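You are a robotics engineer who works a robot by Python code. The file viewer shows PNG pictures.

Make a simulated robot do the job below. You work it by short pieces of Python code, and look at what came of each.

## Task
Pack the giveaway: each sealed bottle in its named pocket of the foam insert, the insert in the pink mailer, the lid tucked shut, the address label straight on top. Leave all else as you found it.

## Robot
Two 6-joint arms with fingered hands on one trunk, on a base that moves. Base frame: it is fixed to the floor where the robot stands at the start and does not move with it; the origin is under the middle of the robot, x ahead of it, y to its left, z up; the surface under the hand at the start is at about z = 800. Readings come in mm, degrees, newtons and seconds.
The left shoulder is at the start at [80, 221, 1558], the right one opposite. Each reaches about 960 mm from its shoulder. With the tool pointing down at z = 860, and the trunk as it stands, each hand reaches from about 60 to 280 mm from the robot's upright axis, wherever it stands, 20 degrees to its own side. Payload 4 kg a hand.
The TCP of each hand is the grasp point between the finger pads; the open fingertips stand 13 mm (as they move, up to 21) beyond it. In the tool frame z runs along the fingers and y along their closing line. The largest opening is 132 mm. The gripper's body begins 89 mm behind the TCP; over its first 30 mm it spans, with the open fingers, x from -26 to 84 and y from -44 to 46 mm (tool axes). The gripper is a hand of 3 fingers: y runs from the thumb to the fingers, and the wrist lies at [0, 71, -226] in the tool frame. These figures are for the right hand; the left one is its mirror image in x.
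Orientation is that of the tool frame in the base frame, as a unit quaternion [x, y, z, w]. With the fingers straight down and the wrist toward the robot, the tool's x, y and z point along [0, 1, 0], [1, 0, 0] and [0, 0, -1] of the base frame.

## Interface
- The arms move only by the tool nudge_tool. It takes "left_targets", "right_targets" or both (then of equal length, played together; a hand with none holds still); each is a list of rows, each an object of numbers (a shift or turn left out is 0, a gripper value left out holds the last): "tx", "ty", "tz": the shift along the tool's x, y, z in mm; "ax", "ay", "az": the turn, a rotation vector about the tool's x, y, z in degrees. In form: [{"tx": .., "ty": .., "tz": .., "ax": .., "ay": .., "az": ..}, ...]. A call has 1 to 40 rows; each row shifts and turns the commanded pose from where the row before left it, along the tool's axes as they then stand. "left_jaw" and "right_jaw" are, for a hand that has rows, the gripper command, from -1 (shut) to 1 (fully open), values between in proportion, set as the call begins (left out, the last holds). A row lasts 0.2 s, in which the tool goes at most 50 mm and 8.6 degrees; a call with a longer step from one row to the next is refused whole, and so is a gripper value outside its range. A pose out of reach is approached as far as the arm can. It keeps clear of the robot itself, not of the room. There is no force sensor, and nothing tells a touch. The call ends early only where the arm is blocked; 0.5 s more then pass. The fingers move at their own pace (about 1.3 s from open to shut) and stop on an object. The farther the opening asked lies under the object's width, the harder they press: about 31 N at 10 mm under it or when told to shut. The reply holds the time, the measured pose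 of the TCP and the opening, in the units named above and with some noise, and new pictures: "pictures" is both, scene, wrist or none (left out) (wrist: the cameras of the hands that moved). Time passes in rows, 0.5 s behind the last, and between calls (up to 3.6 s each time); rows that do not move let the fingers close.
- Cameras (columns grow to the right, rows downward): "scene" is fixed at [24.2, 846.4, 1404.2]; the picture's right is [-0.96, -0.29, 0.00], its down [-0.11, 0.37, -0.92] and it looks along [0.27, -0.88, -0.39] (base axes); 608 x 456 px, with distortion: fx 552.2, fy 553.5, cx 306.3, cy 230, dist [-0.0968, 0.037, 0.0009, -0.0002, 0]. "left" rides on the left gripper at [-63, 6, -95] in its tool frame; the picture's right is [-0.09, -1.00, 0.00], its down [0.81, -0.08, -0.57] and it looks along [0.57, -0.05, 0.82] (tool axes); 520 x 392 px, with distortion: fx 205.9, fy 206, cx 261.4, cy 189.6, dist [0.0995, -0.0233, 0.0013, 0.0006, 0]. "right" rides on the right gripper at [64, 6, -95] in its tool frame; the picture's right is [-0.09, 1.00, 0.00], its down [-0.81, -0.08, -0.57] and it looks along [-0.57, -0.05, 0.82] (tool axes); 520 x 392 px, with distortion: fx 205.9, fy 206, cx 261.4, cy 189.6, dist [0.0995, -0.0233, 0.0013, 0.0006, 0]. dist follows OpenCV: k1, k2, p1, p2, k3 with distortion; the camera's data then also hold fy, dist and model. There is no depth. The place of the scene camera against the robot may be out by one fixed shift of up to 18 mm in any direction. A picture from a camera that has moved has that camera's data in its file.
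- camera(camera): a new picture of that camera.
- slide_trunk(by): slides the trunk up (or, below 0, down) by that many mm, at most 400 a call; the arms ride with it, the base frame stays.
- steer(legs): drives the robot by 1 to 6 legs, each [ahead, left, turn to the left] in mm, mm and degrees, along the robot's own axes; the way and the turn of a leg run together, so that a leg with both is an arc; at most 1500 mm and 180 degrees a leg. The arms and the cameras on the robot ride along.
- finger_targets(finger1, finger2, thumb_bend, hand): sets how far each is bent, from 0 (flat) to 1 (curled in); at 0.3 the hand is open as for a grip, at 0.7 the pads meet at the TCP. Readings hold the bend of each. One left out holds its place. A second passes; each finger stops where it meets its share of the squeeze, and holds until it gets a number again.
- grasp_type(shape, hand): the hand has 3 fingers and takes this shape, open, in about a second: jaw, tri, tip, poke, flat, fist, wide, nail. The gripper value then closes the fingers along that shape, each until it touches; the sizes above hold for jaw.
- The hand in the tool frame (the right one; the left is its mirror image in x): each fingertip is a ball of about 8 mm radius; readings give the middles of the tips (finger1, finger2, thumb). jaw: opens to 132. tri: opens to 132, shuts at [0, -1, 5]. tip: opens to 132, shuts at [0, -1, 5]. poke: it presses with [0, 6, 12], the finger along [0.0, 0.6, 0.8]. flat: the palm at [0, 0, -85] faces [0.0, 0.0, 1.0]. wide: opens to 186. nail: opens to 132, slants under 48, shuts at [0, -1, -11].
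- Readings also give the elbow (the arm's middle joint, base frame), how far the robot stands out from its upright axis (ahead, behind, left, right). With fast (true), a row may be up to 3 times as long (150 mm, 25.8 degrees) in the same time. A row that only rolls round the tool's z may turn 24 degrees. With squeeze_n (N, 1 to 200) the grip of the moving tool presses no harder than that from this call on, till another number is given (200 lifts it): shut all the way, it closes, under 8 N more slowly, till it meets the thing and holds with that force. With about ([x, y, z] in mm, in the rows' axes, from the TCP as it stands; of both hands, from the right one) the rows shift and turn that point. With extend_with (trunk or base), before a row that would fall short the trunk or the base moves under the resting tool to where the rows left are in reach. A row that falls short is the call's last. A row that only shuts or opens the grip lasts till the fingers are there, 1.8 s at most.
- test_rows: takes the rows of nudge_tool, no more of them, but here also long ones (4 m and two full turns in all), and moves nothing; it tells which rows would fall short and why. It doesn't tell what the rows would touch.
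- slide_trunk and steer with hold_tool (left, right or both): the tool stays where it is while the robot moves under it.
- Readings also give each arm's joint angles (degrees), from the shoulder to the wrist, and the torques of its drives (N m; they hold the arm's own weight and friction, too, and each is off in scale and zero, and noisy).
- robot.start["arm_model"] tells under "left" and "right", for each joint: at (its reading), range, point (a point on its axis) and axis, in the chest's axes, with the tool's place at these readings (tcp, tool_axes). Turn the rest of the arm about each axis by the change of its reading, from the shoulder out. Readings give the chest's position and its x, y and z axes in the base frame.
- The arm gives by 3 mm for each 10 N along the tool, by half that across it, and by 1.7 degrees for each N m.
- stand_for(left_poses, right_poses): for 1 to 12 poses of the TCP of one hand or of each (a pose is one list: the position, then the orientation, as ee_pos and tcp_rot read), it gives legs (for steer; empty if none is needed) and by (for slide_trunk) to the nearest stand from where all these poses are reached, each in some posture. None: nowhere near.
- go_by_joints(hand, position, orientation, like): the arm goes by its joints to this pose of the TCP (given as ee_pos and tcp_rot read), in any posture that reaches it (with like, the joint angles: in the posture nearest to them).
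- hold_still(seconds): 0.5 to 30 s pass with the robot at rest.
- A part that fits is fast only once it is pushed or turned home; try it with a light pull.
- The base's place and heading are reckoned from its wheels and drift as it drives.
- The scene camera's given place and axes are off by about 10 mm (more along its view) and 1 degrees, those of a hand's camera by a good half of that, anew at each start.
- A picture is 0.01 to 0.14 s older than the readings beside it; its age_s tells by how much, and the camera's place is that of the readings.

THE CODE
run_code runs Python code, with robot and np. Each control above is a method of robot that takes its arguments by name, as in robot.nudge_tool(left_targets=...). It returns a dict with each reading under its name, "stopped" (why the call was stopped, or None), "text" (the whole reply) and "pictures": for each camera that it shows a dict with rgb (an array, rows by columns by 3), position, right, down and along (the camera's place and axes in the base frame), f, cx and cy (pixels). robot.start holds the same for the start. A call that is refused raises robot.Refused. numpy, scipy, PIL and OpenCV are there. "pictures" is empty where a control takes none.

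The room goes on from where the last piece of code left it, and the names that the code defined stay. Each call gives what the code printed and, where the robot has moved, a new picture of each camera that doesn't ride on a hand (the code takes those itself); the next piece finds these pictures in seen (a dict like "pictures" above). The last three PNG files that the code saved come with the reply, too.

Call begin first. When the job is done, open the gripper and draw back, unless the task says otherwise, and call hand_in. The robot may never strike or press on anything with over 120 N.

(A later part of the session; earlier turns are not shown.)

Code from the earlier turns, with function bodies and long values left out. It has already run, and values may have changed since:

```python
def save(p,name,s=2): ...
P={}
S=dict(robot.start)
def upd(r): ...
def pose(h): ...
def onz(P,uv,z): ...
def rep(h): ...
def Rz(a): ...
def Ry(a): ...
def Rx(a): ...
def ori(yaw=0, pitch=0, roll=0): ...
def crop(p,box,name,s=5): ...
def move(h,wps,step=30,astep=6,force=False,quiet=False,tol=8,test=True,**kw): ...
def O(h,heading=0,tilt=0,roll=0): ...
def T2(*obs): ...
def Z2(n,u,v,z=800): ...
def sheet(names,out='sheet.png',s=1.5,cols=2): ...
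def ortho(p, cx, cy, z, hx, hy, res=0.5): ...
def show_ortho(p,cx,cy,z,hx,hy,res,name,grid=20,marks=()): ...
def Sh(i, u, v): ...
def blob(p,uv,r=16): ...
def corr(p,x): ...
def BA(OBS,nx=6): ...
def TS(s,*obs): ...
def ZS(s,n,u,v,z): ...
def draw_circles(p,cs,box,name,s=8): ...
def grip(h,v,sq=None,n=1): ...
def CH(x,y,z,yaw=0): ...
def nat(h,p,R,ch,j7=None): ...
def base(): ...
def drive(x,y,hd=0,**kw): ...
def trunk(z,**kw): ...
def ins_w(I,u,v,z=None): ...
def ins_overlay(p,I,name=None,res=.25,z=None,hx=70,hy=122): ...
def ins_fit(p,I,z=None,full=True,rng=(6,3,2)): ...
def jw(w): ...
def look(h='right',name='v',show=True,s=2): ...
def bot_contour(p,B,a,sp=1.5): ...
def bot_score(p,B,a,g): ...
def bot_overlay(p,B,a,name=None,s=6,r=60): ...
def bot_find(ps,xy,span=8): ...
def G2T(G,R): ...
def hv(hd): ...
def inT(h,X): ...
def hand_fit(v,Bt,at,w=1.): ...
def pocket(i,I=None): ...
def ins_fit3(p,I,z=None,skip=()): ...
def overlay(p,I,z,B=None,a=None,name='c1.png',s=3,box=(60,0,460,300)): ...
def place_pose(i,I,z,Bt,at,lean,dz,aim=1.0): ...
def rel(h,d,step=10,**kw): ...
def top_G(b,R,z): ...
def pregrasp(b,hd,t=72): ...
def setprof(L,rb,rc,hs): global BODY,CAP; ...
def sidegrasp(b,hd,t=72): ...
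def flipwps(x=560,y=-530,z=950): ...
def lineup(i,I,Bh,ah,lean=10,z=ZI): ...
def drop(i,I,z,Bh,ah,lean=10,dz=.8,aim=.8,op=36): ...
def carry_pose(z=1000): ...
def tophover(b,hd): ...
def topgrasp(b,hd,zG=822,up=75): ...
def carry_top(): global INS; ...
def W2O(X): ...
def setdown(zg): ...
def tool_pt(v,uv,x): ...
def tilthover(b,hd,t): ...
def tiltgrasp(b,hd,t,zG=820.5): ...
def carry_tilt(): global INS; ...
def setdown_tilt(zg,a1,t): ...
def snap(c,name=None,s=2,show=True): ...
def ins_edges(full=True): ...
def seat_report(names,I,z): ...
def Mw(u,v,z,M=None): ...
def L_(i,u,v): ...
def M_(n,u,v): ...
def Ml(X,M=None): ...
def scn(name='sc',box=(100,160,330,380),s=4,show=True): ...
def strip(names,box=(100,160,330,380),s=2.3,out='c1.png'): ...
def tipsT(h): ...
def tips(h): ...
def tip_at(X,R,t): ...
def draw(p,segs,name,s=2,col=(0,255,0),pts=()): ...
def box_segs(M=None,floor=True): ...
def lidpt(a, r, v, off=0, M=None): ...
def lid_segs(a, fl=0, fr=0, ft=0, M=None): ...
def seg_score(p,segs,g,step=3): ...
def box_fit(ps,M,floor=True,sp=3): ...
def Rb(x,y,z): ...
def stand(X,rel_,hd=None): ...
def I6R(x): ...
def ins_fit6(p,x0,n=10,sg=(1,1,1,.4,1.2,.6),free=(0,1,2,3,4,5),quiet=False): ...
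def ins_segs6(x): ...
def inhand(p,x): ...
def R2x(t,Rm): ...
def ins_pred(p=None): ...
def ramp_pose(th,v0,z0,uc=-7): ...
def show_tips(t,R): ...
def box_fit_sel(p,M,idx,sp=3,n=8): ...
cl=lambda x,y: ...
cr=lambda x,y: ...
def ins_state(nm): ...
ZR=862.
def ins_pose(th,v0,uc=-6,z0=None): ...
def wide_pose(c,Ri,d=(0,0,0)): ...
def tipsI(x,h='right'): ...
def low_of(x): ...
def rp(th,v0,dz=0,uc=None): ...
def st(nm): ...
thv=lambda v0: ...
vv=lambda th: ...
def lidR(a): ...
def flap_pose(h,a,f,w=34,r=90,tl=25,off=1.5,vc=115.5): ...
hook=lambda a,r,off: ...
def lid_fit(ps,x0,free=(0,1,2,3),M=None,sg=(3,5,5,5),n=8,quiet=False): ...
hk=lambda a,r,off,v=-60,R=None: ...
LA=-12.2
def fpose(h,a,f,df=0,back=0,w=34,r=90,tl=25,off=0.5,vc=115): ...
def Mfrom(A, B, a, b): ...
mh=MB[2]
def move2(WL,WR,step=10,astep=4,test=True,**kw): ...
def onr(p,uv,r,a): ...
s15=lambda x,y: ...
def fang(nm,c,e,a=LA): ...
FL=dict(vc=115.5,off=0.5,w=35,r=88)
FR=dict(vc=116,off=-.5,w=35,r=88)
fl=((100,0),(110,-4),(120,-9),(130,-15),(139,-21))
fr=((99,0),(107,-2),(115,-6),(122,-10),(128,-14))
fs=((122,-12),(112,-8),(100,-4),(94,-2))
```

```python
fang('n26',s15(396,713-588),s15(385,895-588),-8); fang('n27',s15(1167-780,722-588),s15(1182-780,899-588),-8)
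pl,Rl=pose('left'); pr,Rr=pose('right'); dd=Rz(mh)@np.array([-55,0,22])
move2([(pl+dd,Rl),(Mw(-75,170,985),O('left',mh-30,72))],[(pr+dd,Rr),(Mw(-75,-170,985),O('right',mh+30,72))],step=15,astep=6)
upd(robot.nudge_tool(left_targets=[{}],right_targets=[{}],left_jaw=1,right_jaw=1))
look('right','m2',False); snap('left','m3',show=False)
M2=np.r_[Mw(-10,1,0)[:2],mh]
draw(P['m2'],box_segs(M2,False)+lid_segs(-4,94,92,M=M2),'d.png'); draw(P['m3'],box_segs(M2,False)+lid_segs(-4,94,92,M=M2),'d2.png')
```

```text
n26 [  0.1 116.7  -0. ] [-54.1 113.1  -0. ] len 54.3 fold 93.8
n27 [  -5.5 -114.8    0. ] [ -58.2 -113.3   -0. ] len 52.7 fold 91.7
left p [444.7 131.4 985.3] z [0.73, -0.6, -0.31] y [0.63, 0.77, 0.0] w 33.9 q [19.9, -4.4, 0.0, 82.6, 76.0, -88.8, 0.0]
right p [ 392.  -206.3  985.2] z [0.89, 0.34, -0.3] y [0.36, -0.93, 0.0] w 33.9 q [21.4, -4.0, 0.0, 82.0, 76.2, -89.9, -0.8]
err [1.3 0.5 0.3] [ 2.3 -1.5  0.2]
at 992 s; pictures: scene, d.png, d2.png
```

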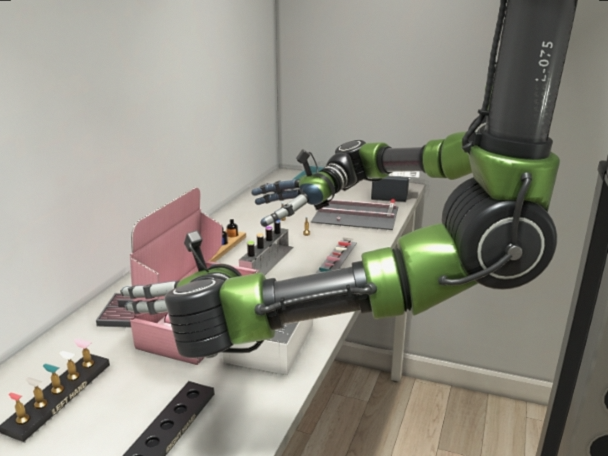

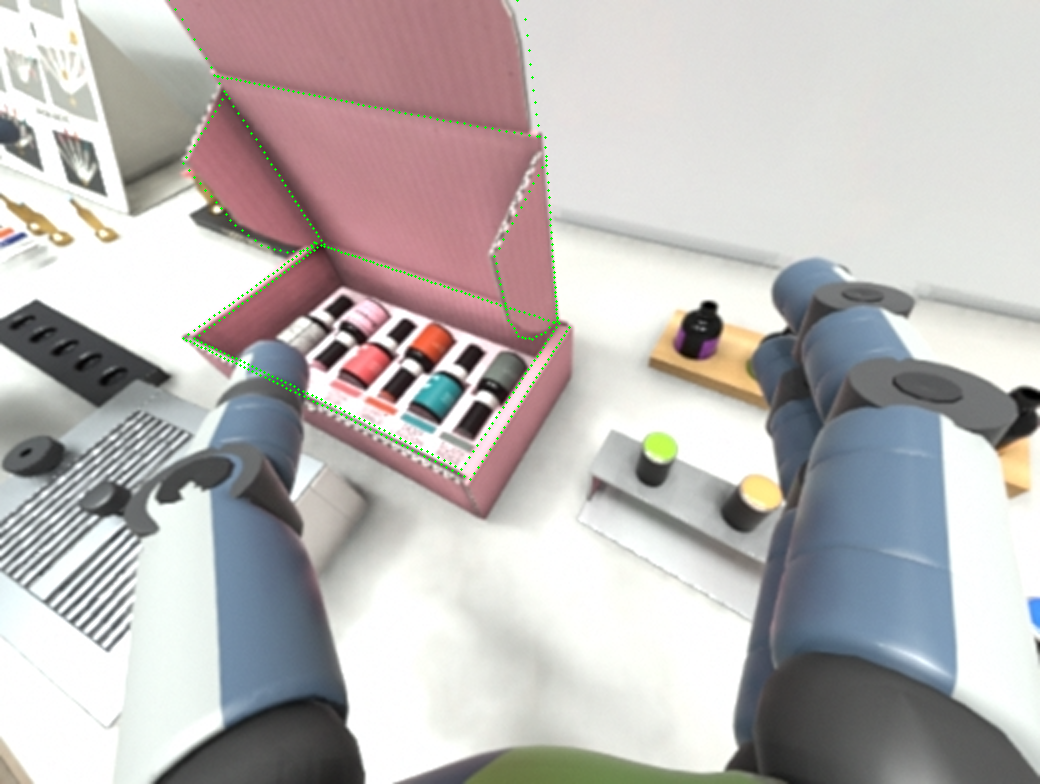

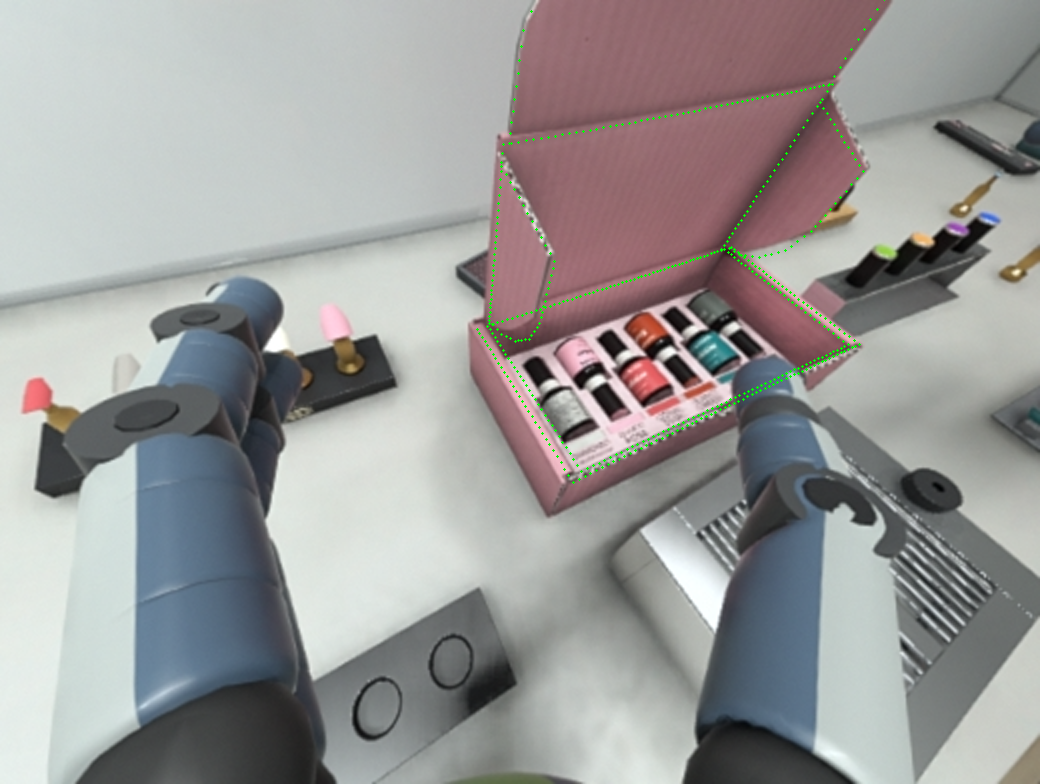

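```python
MB=M2.copy(); mh=MB[2]; LA=-4.3
def tpose(a,f,tau,v=-15,w=43,n=0,back=0,yaw=0,rc=126):
    fr=np.radians(f); x=w*np.sin(fr)-n*np.cos(fr); r=rc+w*np.cos(fr)+n*np.sin(fr)
    G=lidpt(a,r,v,-x+.5); R=Rz(mh+yaw)@Ry(-tau)@O('right',90,0)
    return G2T(G,R)-R[:,2]*back,R
for z in (1540,1480,1420):
    ch=CH(*base()[:2],z,base()[2]); print(z)
    for f,tau,bk in ((0,32,35),(0,32,0),(40,55,0),(90,80,0),(135,85,0)):
        t,R=tpose(LA,f,tau,back=bk); q,e=nat('right',t,R,ch); print('  ',f,tau,bk,round(e,1),q.round(0),Ml(t).round(0))
```

```text
1540
   0 32 35 2.0 [ -23.   27.    0.   81.    3. -115.   24.] [  30.  -15. 1064.]
   0 32 0 0.0 [ -22.   29.    0.   73.    3. -109.   23.] [  49.  -15. 1035.]
   40 55 0 0.0 [-27.  11.   0.  90.  -7. -88.  27.] [  21.  -15. 1021.]
   90 80 0 0.0 [-33.   1.   0.  83. -26. -52.  43.] [  7. -15. 985.]
   135 85 0 0.0 [-32.   5.   0.  70. -35. -40.  52.] [ 22. -15. 955.]
1480
   0 32 35 40.1 [ -23.   27.    0.   85.    3. -115.   25.] [  30.  -15. 1064.]
   0 32 0 14.2 [ -22.   30.    0.   79.    3. -115.   23.] [  49.  -15. 1035.]
   40 55 0 0.0 [-27.  13.   0.  98.  -7. -97.  25.] [  21.  -15. 1021.]
   90 80 0 0.0 [-33.   0.   0.  94. -23. -61.  38.] [  7. -15. 985.]
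   135 85 0 0.0 [-32.   2.   0.  84. -29. -50.  44.] [ 22. -15. 955.]
1420
   0 32 35 76.3 [ -23.   28.    0.   90.    3. -115.   25.] [  30.  -15. 1064.]
   0 32 0 51.4 [ -22.   31.    0.   83.    3. -115.   24.] [  49.  -15. 1035.]
   40 55 0 0.0 [ -27.   16.    0.  104.   -7. -106.   24.] [  21.  -15. 1021.]
   90 80 0 0.0 [-33.   1.   0. 103. -21. -70.  33.] [  7. -15. 985.]
   135 85 0 0.0 [-32.   1.   0.  95. -26. -59.  38.] [ 22. -15. 955.]
at 992 s; pictures: none, as the robot has not moved
```

```python
move('left',[(Mw(-35,235,965),O('left',mh-55,82),25)])
trunk(1550)
TV=-22
t,R=tpose(LA,0,36,v=TV,back=32)
Rm=Rz(mh)@Ry(-55)@O('right',50,0)
move('right',[(Mw(-60,-110,1030),Rz(mh+15)@Ry(-62)@O('right',30,0),25,8),(Mw(-20,-50,1068),Rz(mh)@Ry(-48)@O('right',70,0),25,8),(t,R,15,6)],right_jaw=jw(36))
look('right','q0',False); snap('left','q1',show=False)
print([Ml(x).round(1).tolist() for x in tips('right')])
draw(P['q0'],box_segs(MB,False)+lid_segs(LA,94,92),'d.png'); draw(P['q1'],box_segs(MB,False)+lid_segs(LA,94,92),'d2.png')
```

```text
NOT MOVED: ik err 8.054296425877446 jump 26.372312300119166 [  28.6   36.1    0.    12.1   61.3 -109.2  -43.3]
Traceback (most recent call last):
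  File "code171", line 1, in <module>
    move('left',[(Mw(-35,235,965),O('left',mh-55,82),25)])
    ~~~~^^^^^^^^^^^^^^^^^^^^^^^^^^^^^^^^^^^^^^^^^^^^^^^^^^
  File "code7", line 7, in move
    print('NOT MOVED: ik err',w,'jump',j,q); raise RuntimeError('ik')
                                             ^^^^^^^^^^^^^^^^^^^^^^^^
RuntimeError: ik
at 992 s; pictures: none, as the robot has not moved
```

```python
move('left',[(Mw(-55,225,985),O('left',mh-45,80),25)])
trunk(1550)
TV=-22
t,R=tpose(LA,0,36,v=TV,back=32)
move('right',[(Mw(-60,-110,1030),Rz(mh+15)@Ry(-62)@O('right',30,0),25,8),(Mw(-20,-50,1068),Rz(mh)@Ry(-50)@O('right',70,0),25,8),(t,R,15,6)],right_jaw=jw(36))
look('right','q0',False); snap('left','q1',show=False)
print([Ml(x).round(1).tolist() for x in tips('right')])
draw(P['q0'],box_segs(MB,False)+lid_segs(LA,94,92),'d.png'); draw(P['q1'],box_segs(MB,False)+lid_segs(LA,94,92),'d2.png')
```

```text
left p [462.1 185.8 984.1] z [0.58, -0.8, -0.17] y [0.81, 0.58, -0.0] w 131.0 q [29.4, 12.5, 0.0, 56.5, 73.1, -110.3, -19.5]
chest [-119.7, 52.9, 1551.3] None
right p [ 508.3  -73.8 1059.5] z [0.58, -0.1, -0.81] y [0.8, -0.13, 0.59] w 35.9 q [-21.9, 23.1, 0.0, 84.0, 1.5, -110.6, 22.6]
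[[53.4, -9.4, 1069.8], [54.5, -33.3, 1069.5], [10.1, -21.4, 1039.4]]
at 998 s; pictures: scene, d.png, d2.png
```

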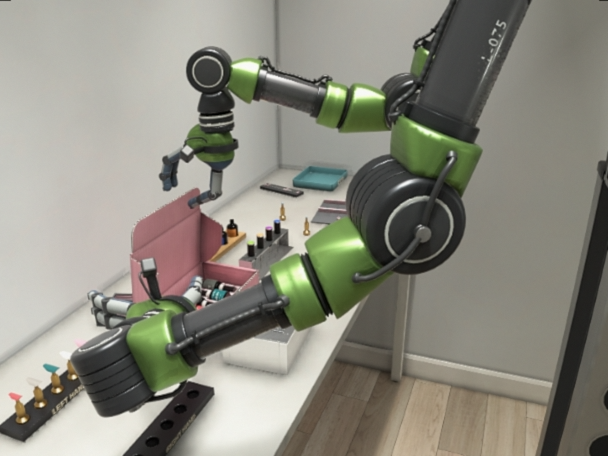

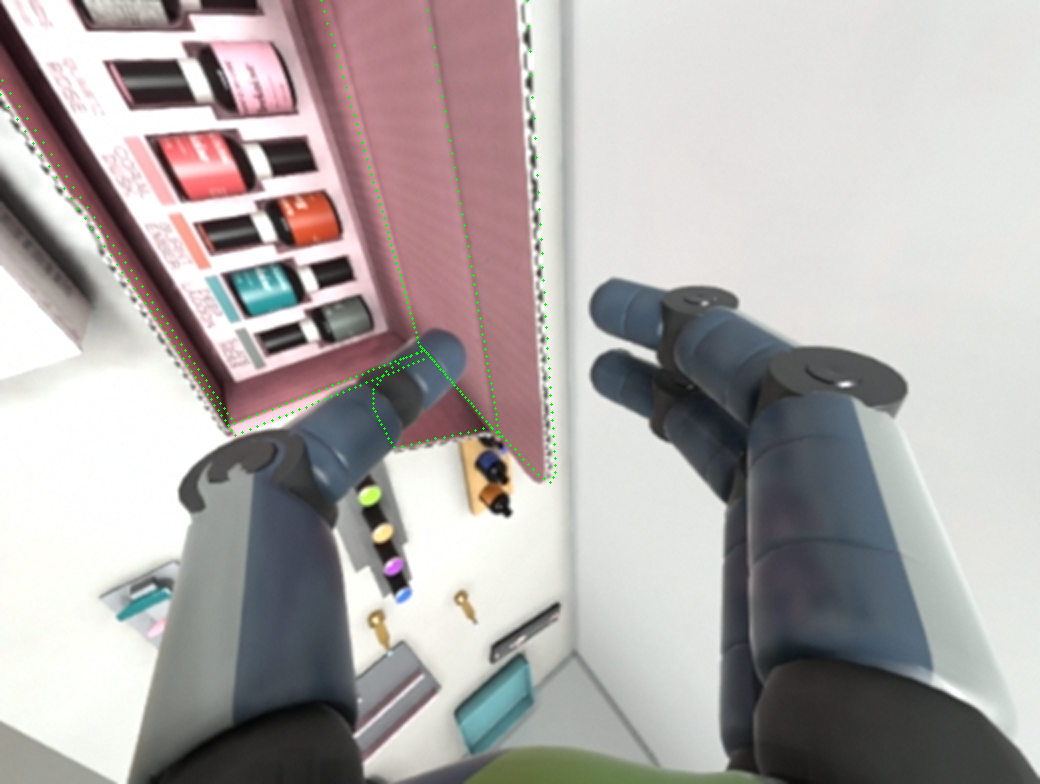

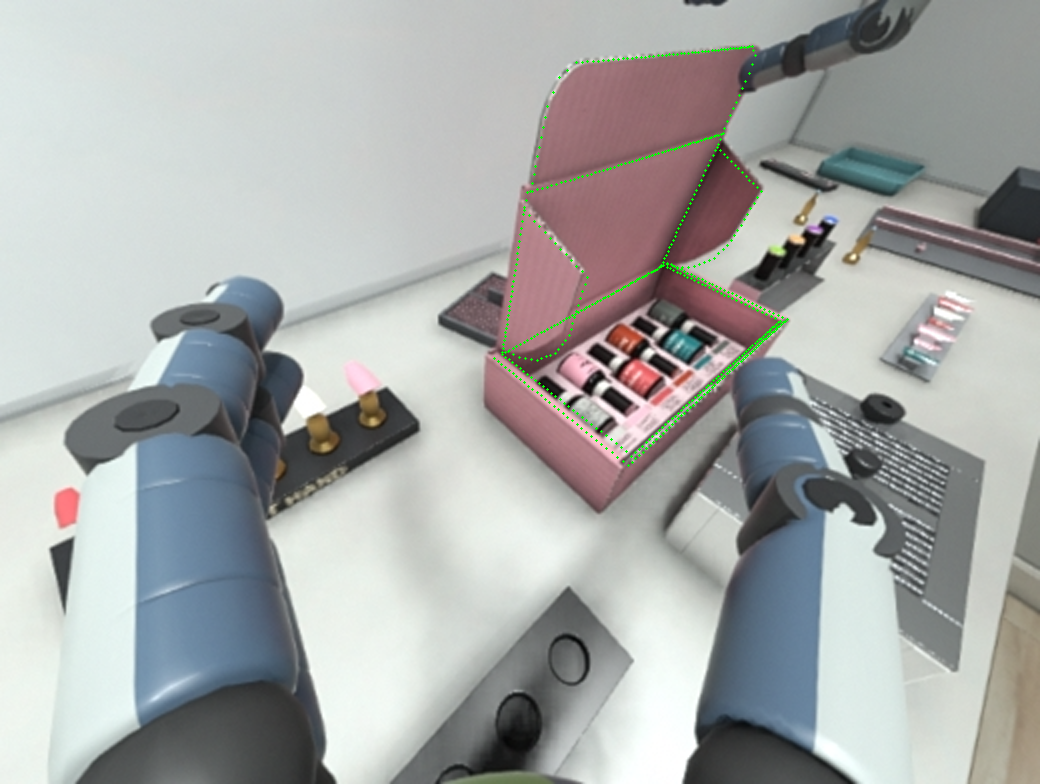

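```python
TW=41
t,R=tpose(LA,0,34,v=TV,w=TW)
move('right',[(t,R,8)])
print(grip('right',jw(12),sq=4,n=2),grip('right',-1,sq=11,n=3))
snap('left','q2',show=False)
move('right',[(*tpose(LA,f,tau,v=TV,w=TW),8,4) for f,tau in ((11,40),(22,46),(33,52),(45,58))])
look('right','q3',False); snap('left','q4',show=False)
draw(P['q3'],box_segs(MB,False)+lid_segs(LA,94,92,45),'d.png'); draw(P['q4'],box_segs(MB,False)+lid_segs(LA,94,92,45),'d2.png'); crop(P['q2'],(220,0,420,270),'c1.png',3)
```

```text
right p [ 525.2  -74.9 1032.3] z [0.55, -0.09, -0.83] y [0.82, -0.13, 0.56] w 35.9 q [-20.8, 26.4, 0.0, 74.6, 2.1, -106.4, 21.2]
11.5 0.8
right p [ 496.2  -72.  1021.6] z [0.84, -0.14, -0.53] y [0.52, -0.09, 0.85] w 1.6 q [-26.3, 9.0, 0.0, 89.8, -8.0, -82.4, 26.6]
at 1006 s; pictures: scene, d.png, d2.png, c1.png
```

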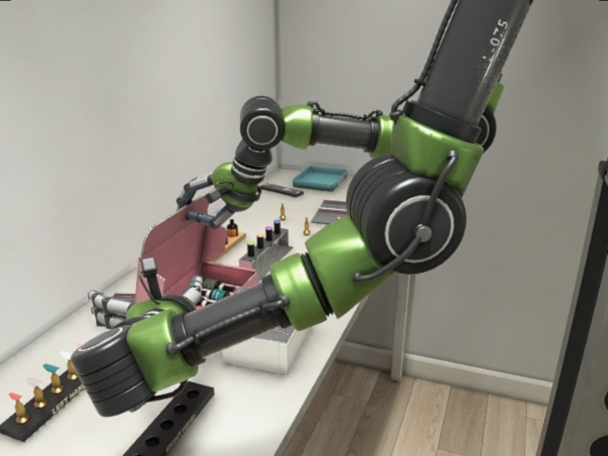

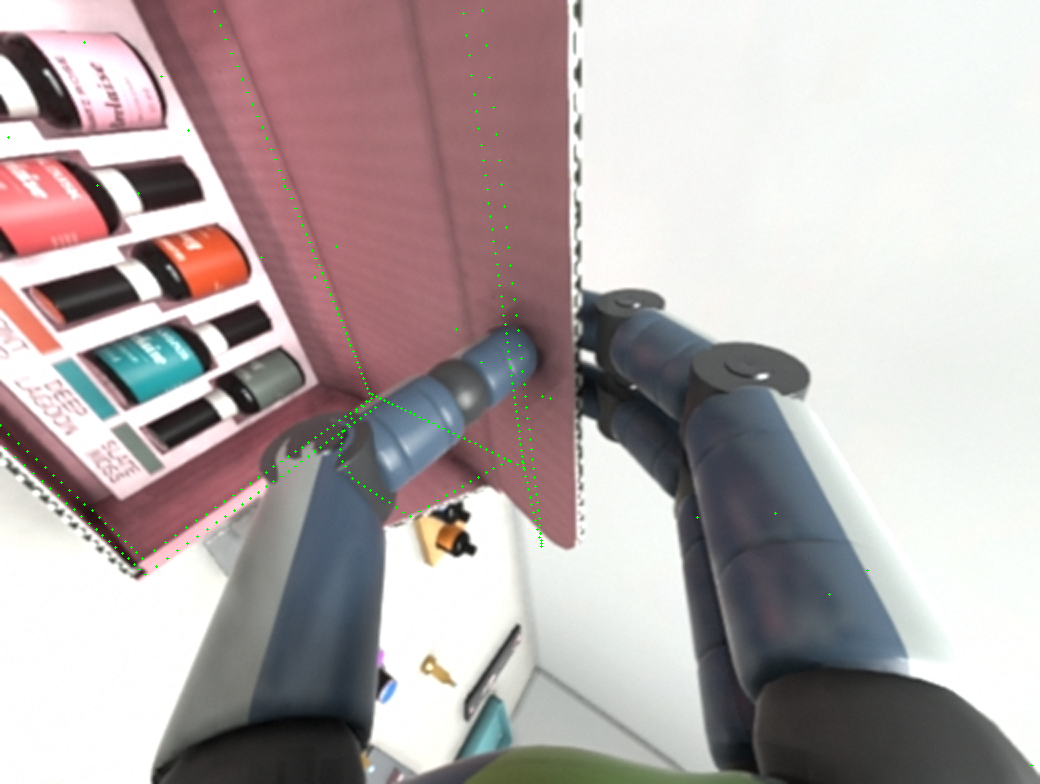

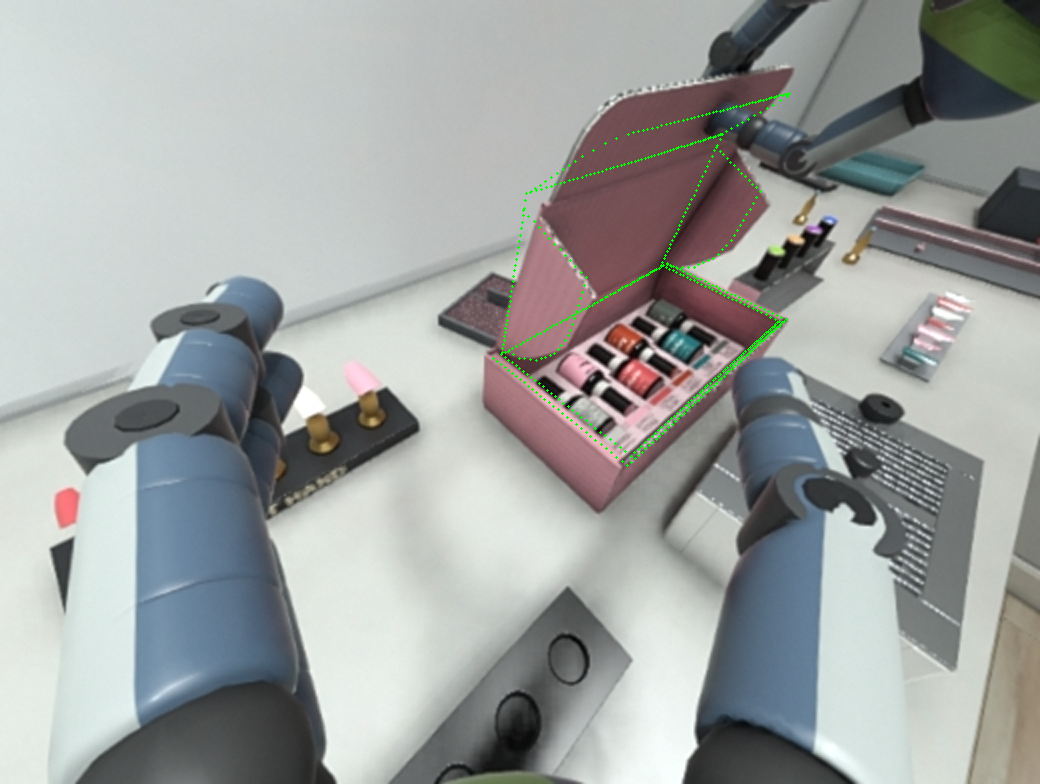

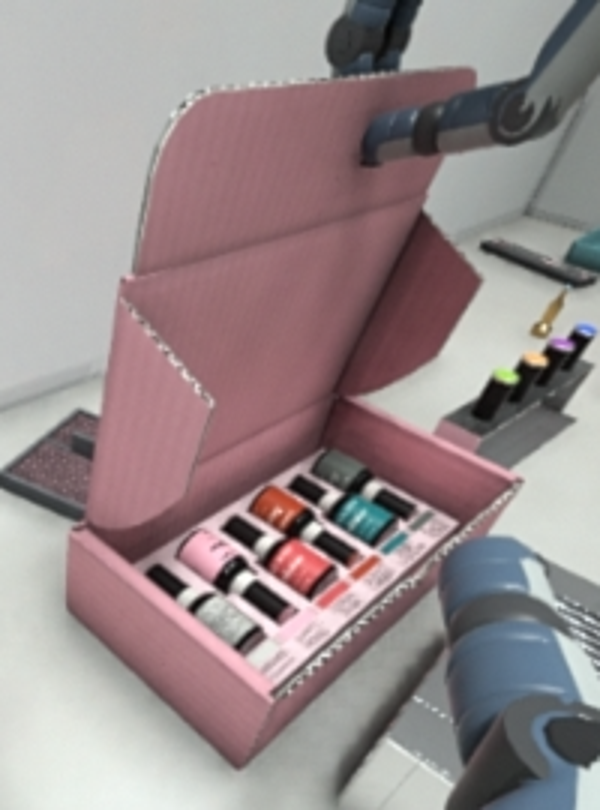

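```python
x=lid_fit([P['q4']],[-13,94,92,14],free=(0,3)); 
def tipsL(a,f,h='right'):
    L=lidR(a); c=lidpt(a,126,0); fr=np.radians(f); out=[]
    for t in tips(h):
        q=L.T@(t-c); xx=-q[0]; out.append([round(float(xx*np.sin(fr)+q[2]*np.cos(fr)),1),round(float(-xx*np.cos(fr)+q[2]*np.sin(fr)),1)])
    return out
print(tipsL(x[0],x[3]),tipsT('right').round(1).tolist(),S['right_joint torques'])
x0=lid_fit([P['q2']],[-4,94,92,5],free=(0,3))
draw(P['q4'],lid_segs(*x),'d2.png')
```

```text
lid [-11.2, 94.0, 92.0, 11.9] 6.36
[[40.8, 5.6], [41.8, 5.6], [35.0, -10.4]] [[11.8, 9.2, 6.0], [-11.6, 9.8, 5.2], [0.2, -7.2, 1.6]] [-2.49, 9.12, 1.42, 5.45, 0.37, -0.23, -0.03]
lid [-2.6, 94.0, 92.0, -0.0] 4.99
at 1006 s; pictures: d2.png
```

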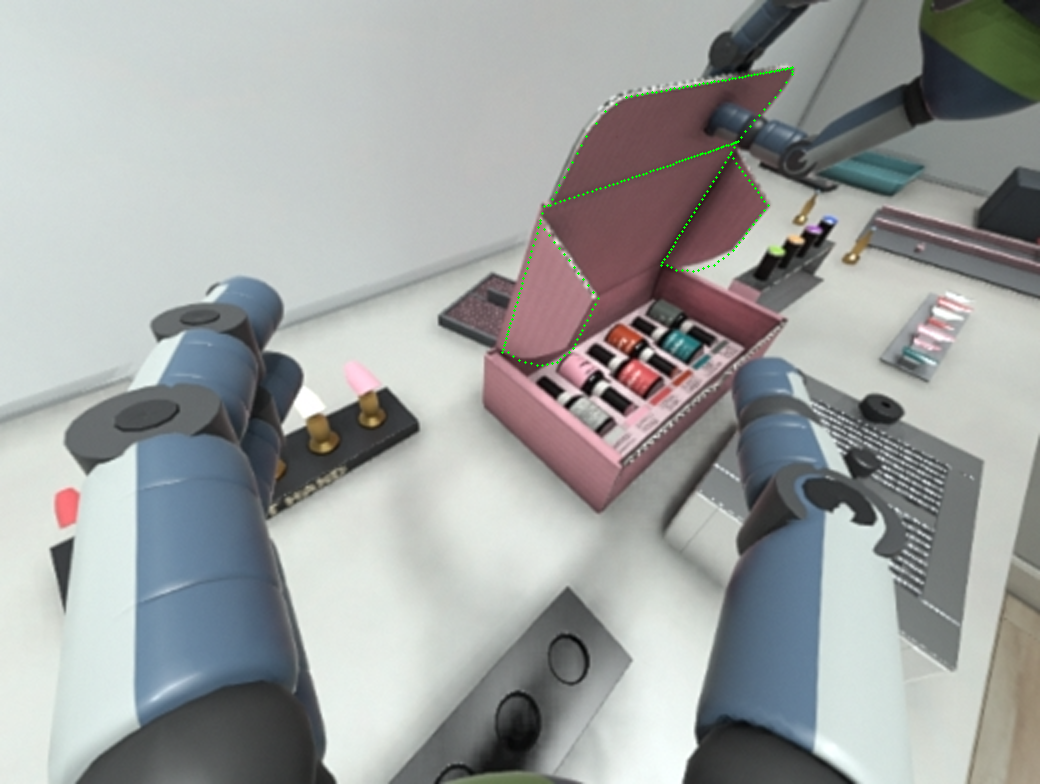

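```python
TW=39
move('right',[(*tpose(LA+1,f,tau,v=TV,w=TW),5,3) for f,tau in ((55,62),(65,67),(75,72))],tol=12)
look('right','q5',False); snap('left','q6',show=False)
x=lid_fit([P['q6']],[-6,94,92,65],free=(0,3),sg=(3,5,5,12),n=12); print(tipsL(x[0],x[3]),S['right_joint torques'])
draw(P['q6'],box_segs(MB,False)+lid_segs(*x),'d2.png'); save(P['q5'],'d.png',2)
```

```text
right p [ 492.3  -70.6 1001.9] z [0.94, -0.15, -0.3] y [0.29, -0.05, 0.95] w 1.4 q [-28.9, 3.3, 0.0, 85.9, -17.3, -61.1, 33.6]
lid [-10.4, 94.0, 92.0, 52.1] 4.47
[[26.4, 14.8], [26.3, 14.9], [30.7, -0.3]] [-2.22, 2.65, 1.56, 1.68, 1.13, -1.47, -0.13]
at 1008 s; pictures: scene, d2.png, d.png
```

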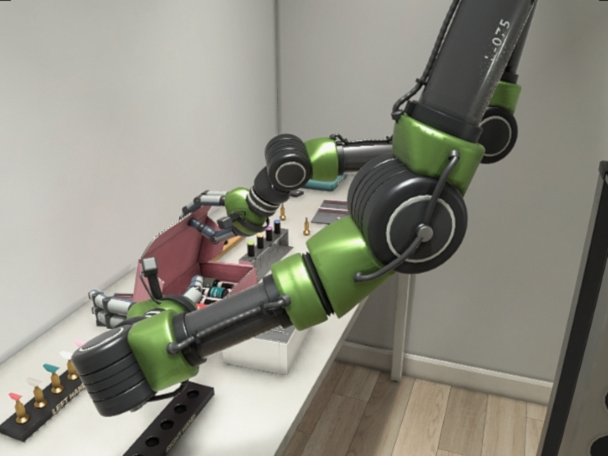

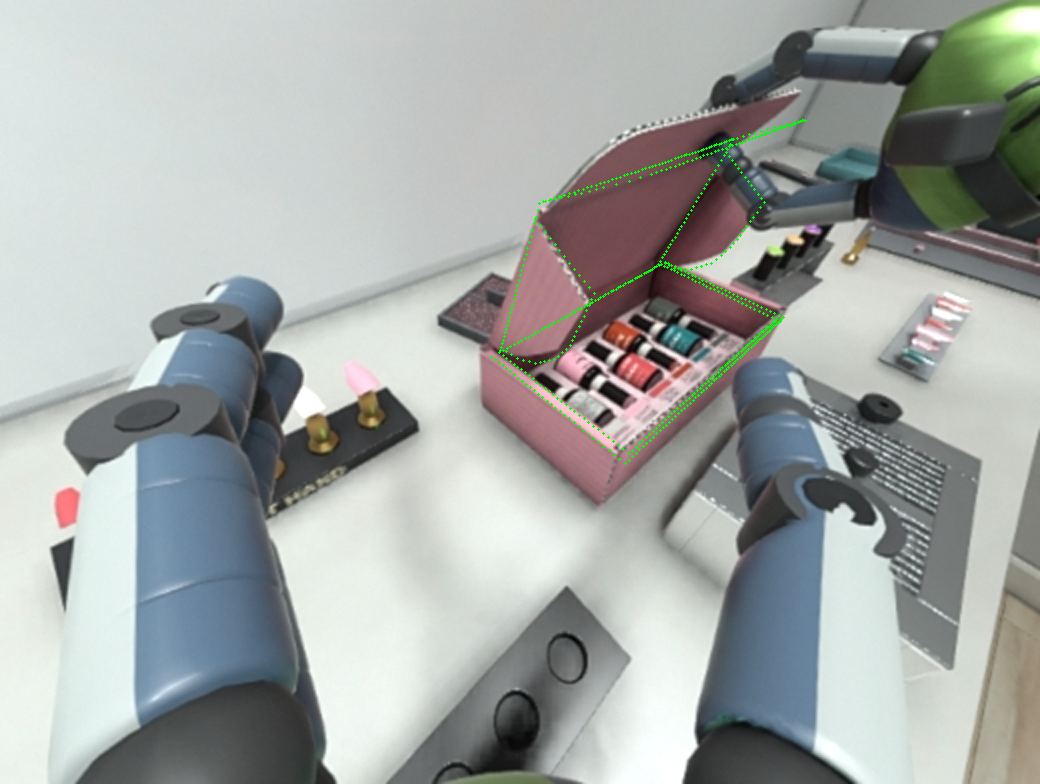

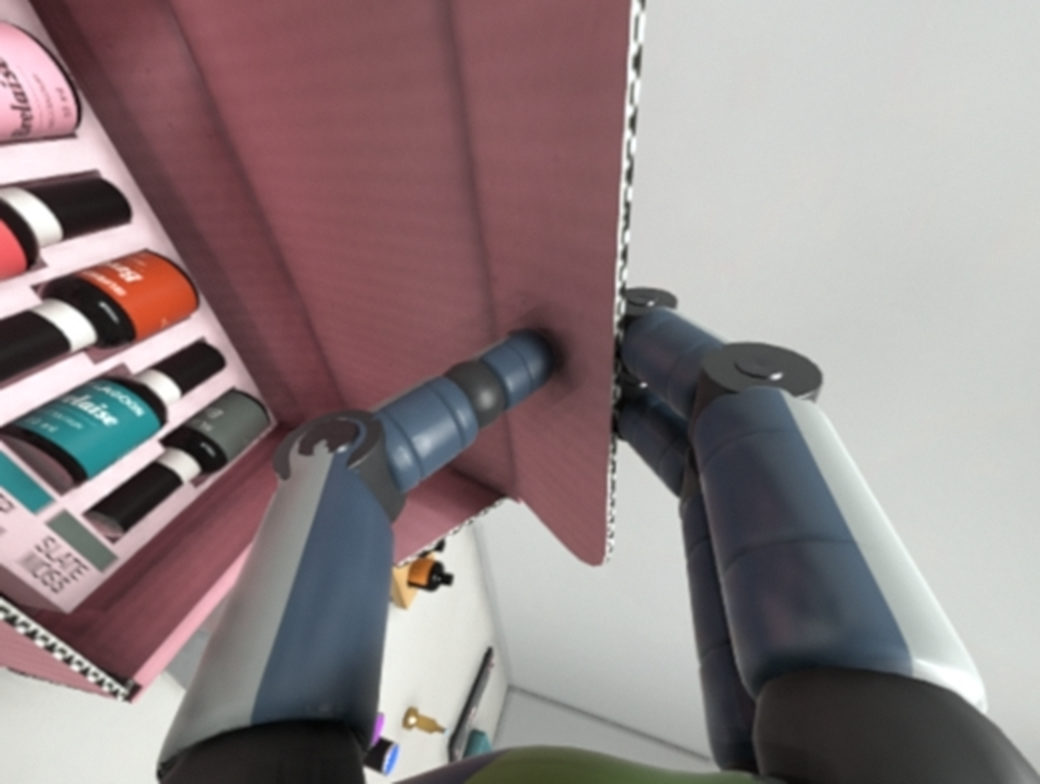

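```python
p,R=pose('right'); d=Rz(mh)@np.array([-0.3,0,0.95])
move('right',[(p+d*6,R,1.5)],tol=12); print(S['right_joint torques'])
look('right','q7',False); snap('left','q8',show=False)
p,R=pose('right')
move('right',[(p+d*4,Rz(mh)@Ry(-66)@O('right',90,0),1.5,2)],tol=12); print(S['right_joint torques'])
grip('right',-1,sq=3,n=2); print(S['right_joint torques'])
print(grip('right',jw(30),n=3),S['right_joint torques'])
look('right','q9',False); snap('left','q10',show=False)
x=lid_fit([P['q10']],[-8,94,92,15],free=(0,3),sg=(3,5,5,8),n=12); print(tipsL(x[0],x[3]))
draw(P['q10'],box_segs(MB,False)+lid_segs(*x),'d2.png'); save(P['q9'],'d.png',2)
```

```text
right p [ 491.   -70.1 1005.7] z [0.94, -0.15, -0.3] y [0.3, -0.05, 0.95] w 1.8 q [-29.0, 3.0, 0.0, 87.0, -17.1, -61.9, 33.3]
[-1.19, 4.49, 1.85, 4.14, 0.61, -0.95, -0.03]
right p [ 489.3  -69.7 1006.9] z [0.9, -0.14, -0.41] y [0.4, -0.06, 0.91] w 1.2 q [-27.9, 4.7, 0.0, 89.0, -12.4, -70.7, 29.6]
[-0.4, 7.71, 1.49, 6.07, 0.44, -0.62, 0.07]
[-1.2, 7.55, 1.76, 5.79, 0.35, -0.39, 0.14]
29.9 [-2.93, 9.83, 2.04, 7.4, 0.32, 0.22, -0.03]
lid [-12.4, 94.0, 92.0, 15.7] 6.25
[[38.2, 8.0], [37.9, 7.9], [10.1, -30.6]]
at 1015 s; pictures: scene, d2.png, d.png
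```

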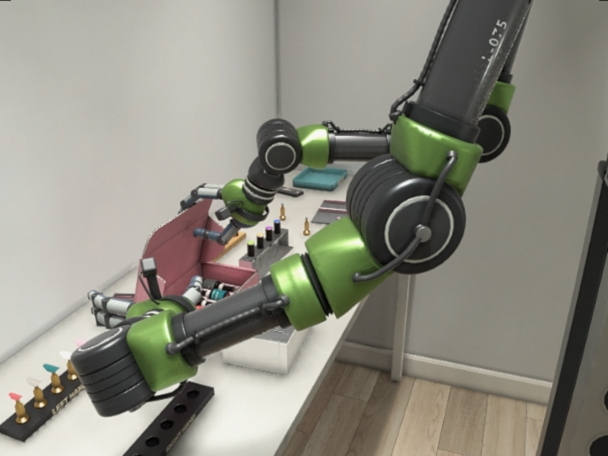

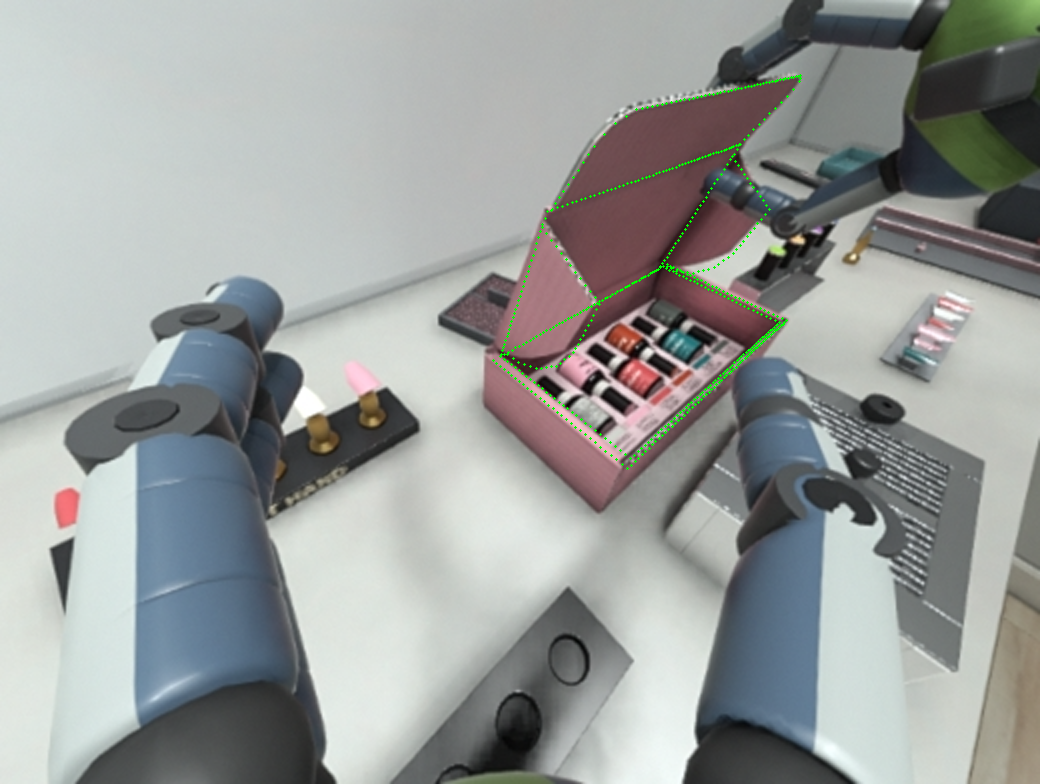

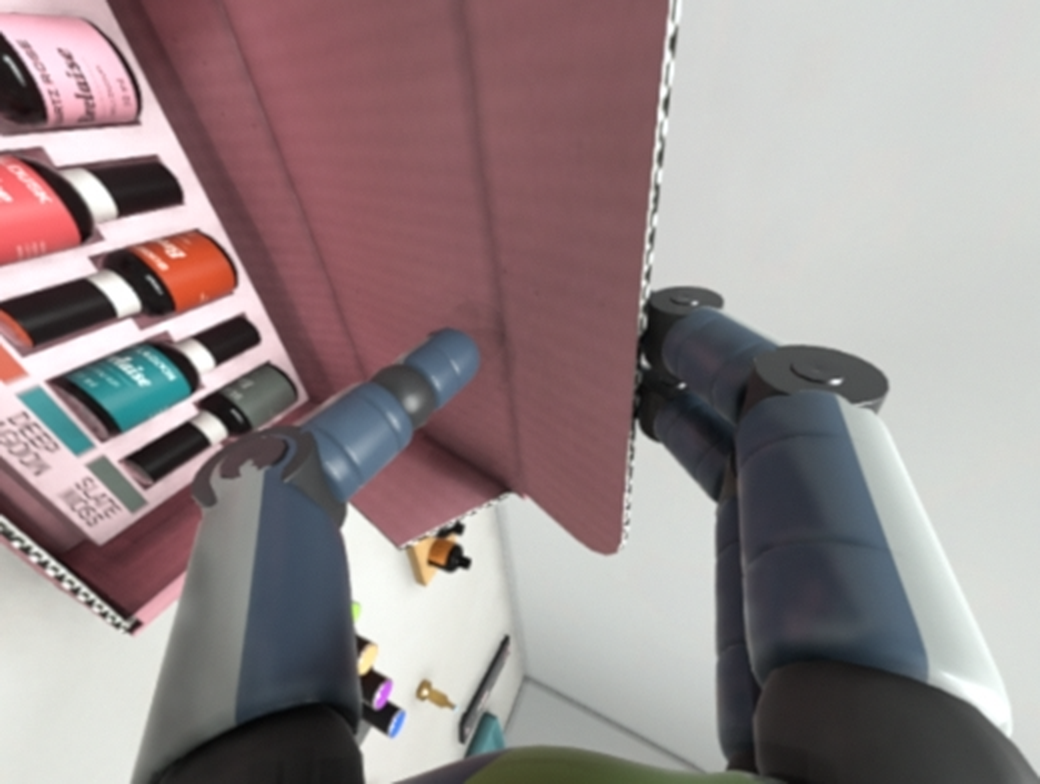

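```python
move('right',[(*tpose(-8,15,50,v=TV,w=46),4,3)])
look('right','q11',False); snap('left','q12',show=False)
x=lid_fit([P['q12']],[-7,94,92,14],free=(0,3),sg=(2,5,5,4),n=10); print(tipsL(x[0],x[3]))
LA=x[0]; F0=x[3]; TW=46
move('right',[(*tpose(LA,F0,-LA+F0+24,v=TV,w=TW),4,3)])
print(grip('right',jw(10),sq=4,n=2),grip('right',-1,sq=30,n=3))
look('right','q13',False); snap('left','q14',show=False)
x=lid_fit([P['q14']],[LA,94,92,F0+3],free=(0,3),sg=(2,5,5,4),n=10); print(tipsL(x[0],x[3]),S['right_joint torques'])
draw(P['q14'],box_segs(MB,False)+lid_segs(*x),'d2.png'); save(P['q13'],'d.png',2)
```

```text
right p [ 503.2  -72.2 1031.5] z [0.76, -0.13, -0.64] y [0.64, -0.1, 0.77] w 30.2 q [-24.7, 14.0, 0.0, 88.4, -4.5, -93.4, 24.2]
lid [-4.9, 94.0, 92.0, 12.2] 5.82
[[57.4, 9.4], [57.8, 9.6], [33.5, -30.5]]
right p [ 513.4  -73.1 1036.2] z [0.65, -0.1, -0.76] y [0.75, -0.12, 0.65] w 29.9 q [-22.4, 20.4, 0.0, 82.9, -0.2, -102.2, 22.5]
11.1 2.5
lid [-4.6, 94.0, 92.0, 7.3] 5.32
[[50.2, 0.9], [51.0, 0.5], [46.4, -11.9]] [-2.73, 16.95, 0.91, 9.43, 0.36, 0.42, -0.21]
at 1022 s; pictures: scene, d2.png, d.png
```

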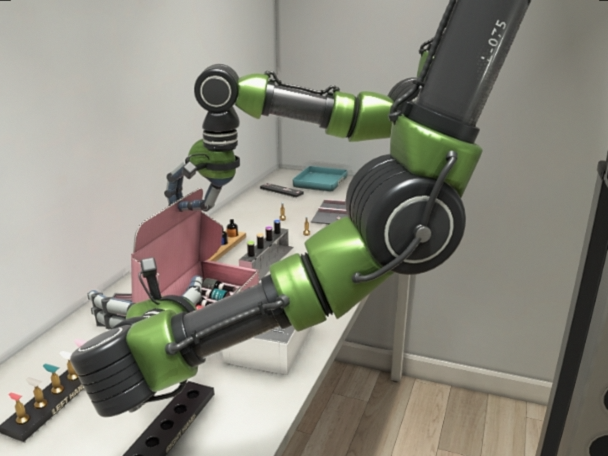

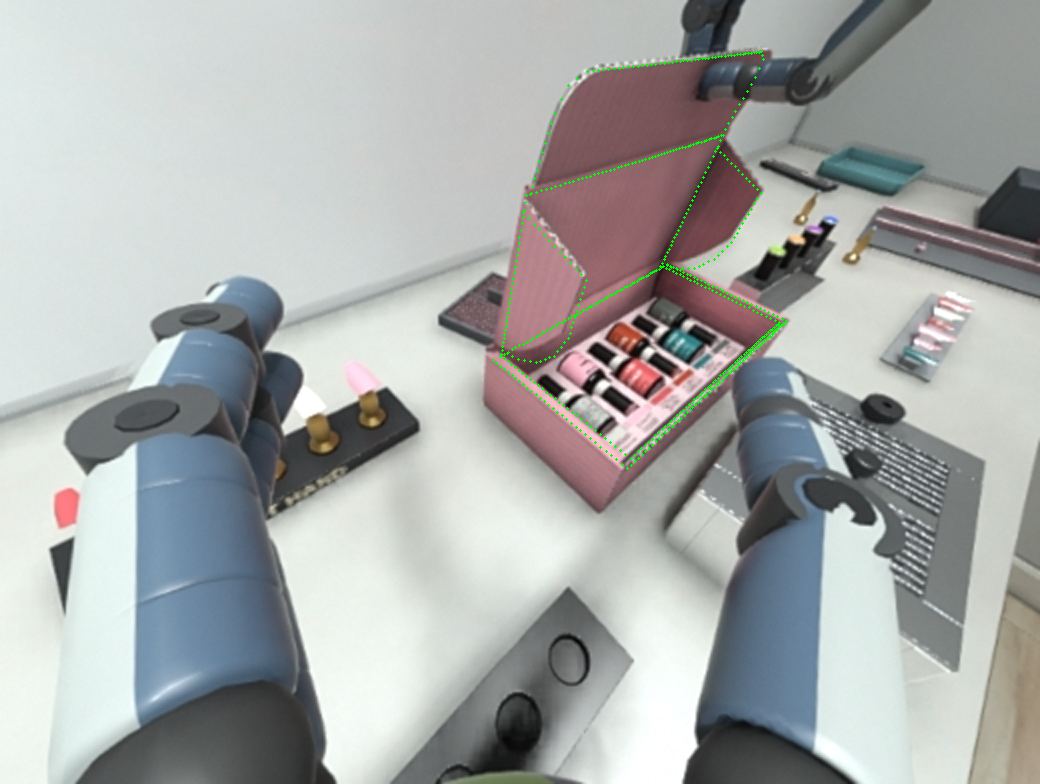

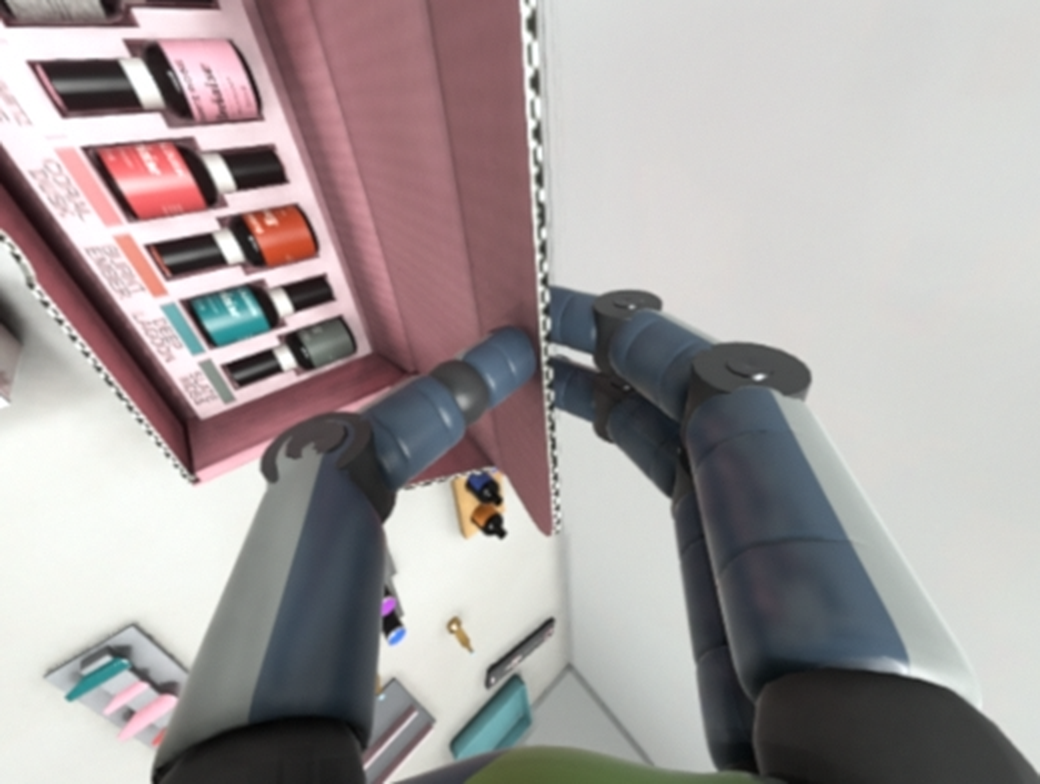

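```python
TW=47.5; LA=-2
def tchk(n1,n2,f):
    look('right',n1,False); snap('left',n2,show=False)
    x=lid_fit([P[n2]],[LA,94,92,f],free=(0,3),sg=(3,5,5,10),n=12); print(tipsL(x[0],x[3]),S['right_joint torques'])
    draw(P[n2],box_segs(MB,False)+lid_segs(*x),'d2.png'); save(P[n1],'d.png',2); return x
move('right',[(*tpose(a,f,tau,v=TV,w=TW),5,3) for a,f,tau in ((-2.5,20,46),(-1,32,53),(0,44,60),(0,54,65))],tol=12)
x=tchk('q15','q16',45)
```

```text
right p [ 497.4  -69.2 1024.6] z [0.9, -0.14, -0.41] y [0.41, -0.07, 0.91] w 2.6 q [-27.5, 6.4, 0.0, 90.1, -11.8, -74.0, 28.8]
lid [-5.8, 94.0, 92.0, 30.8] 6.09
[[48.2, 6.0], [48.1, 6.0], [45.7, -8.1]] [-3.05, 6.77, 0.9, 4.38, 0.79, -0.49, -0.17]
at 1025 s; pictures: scene, d2.png, d.png
```

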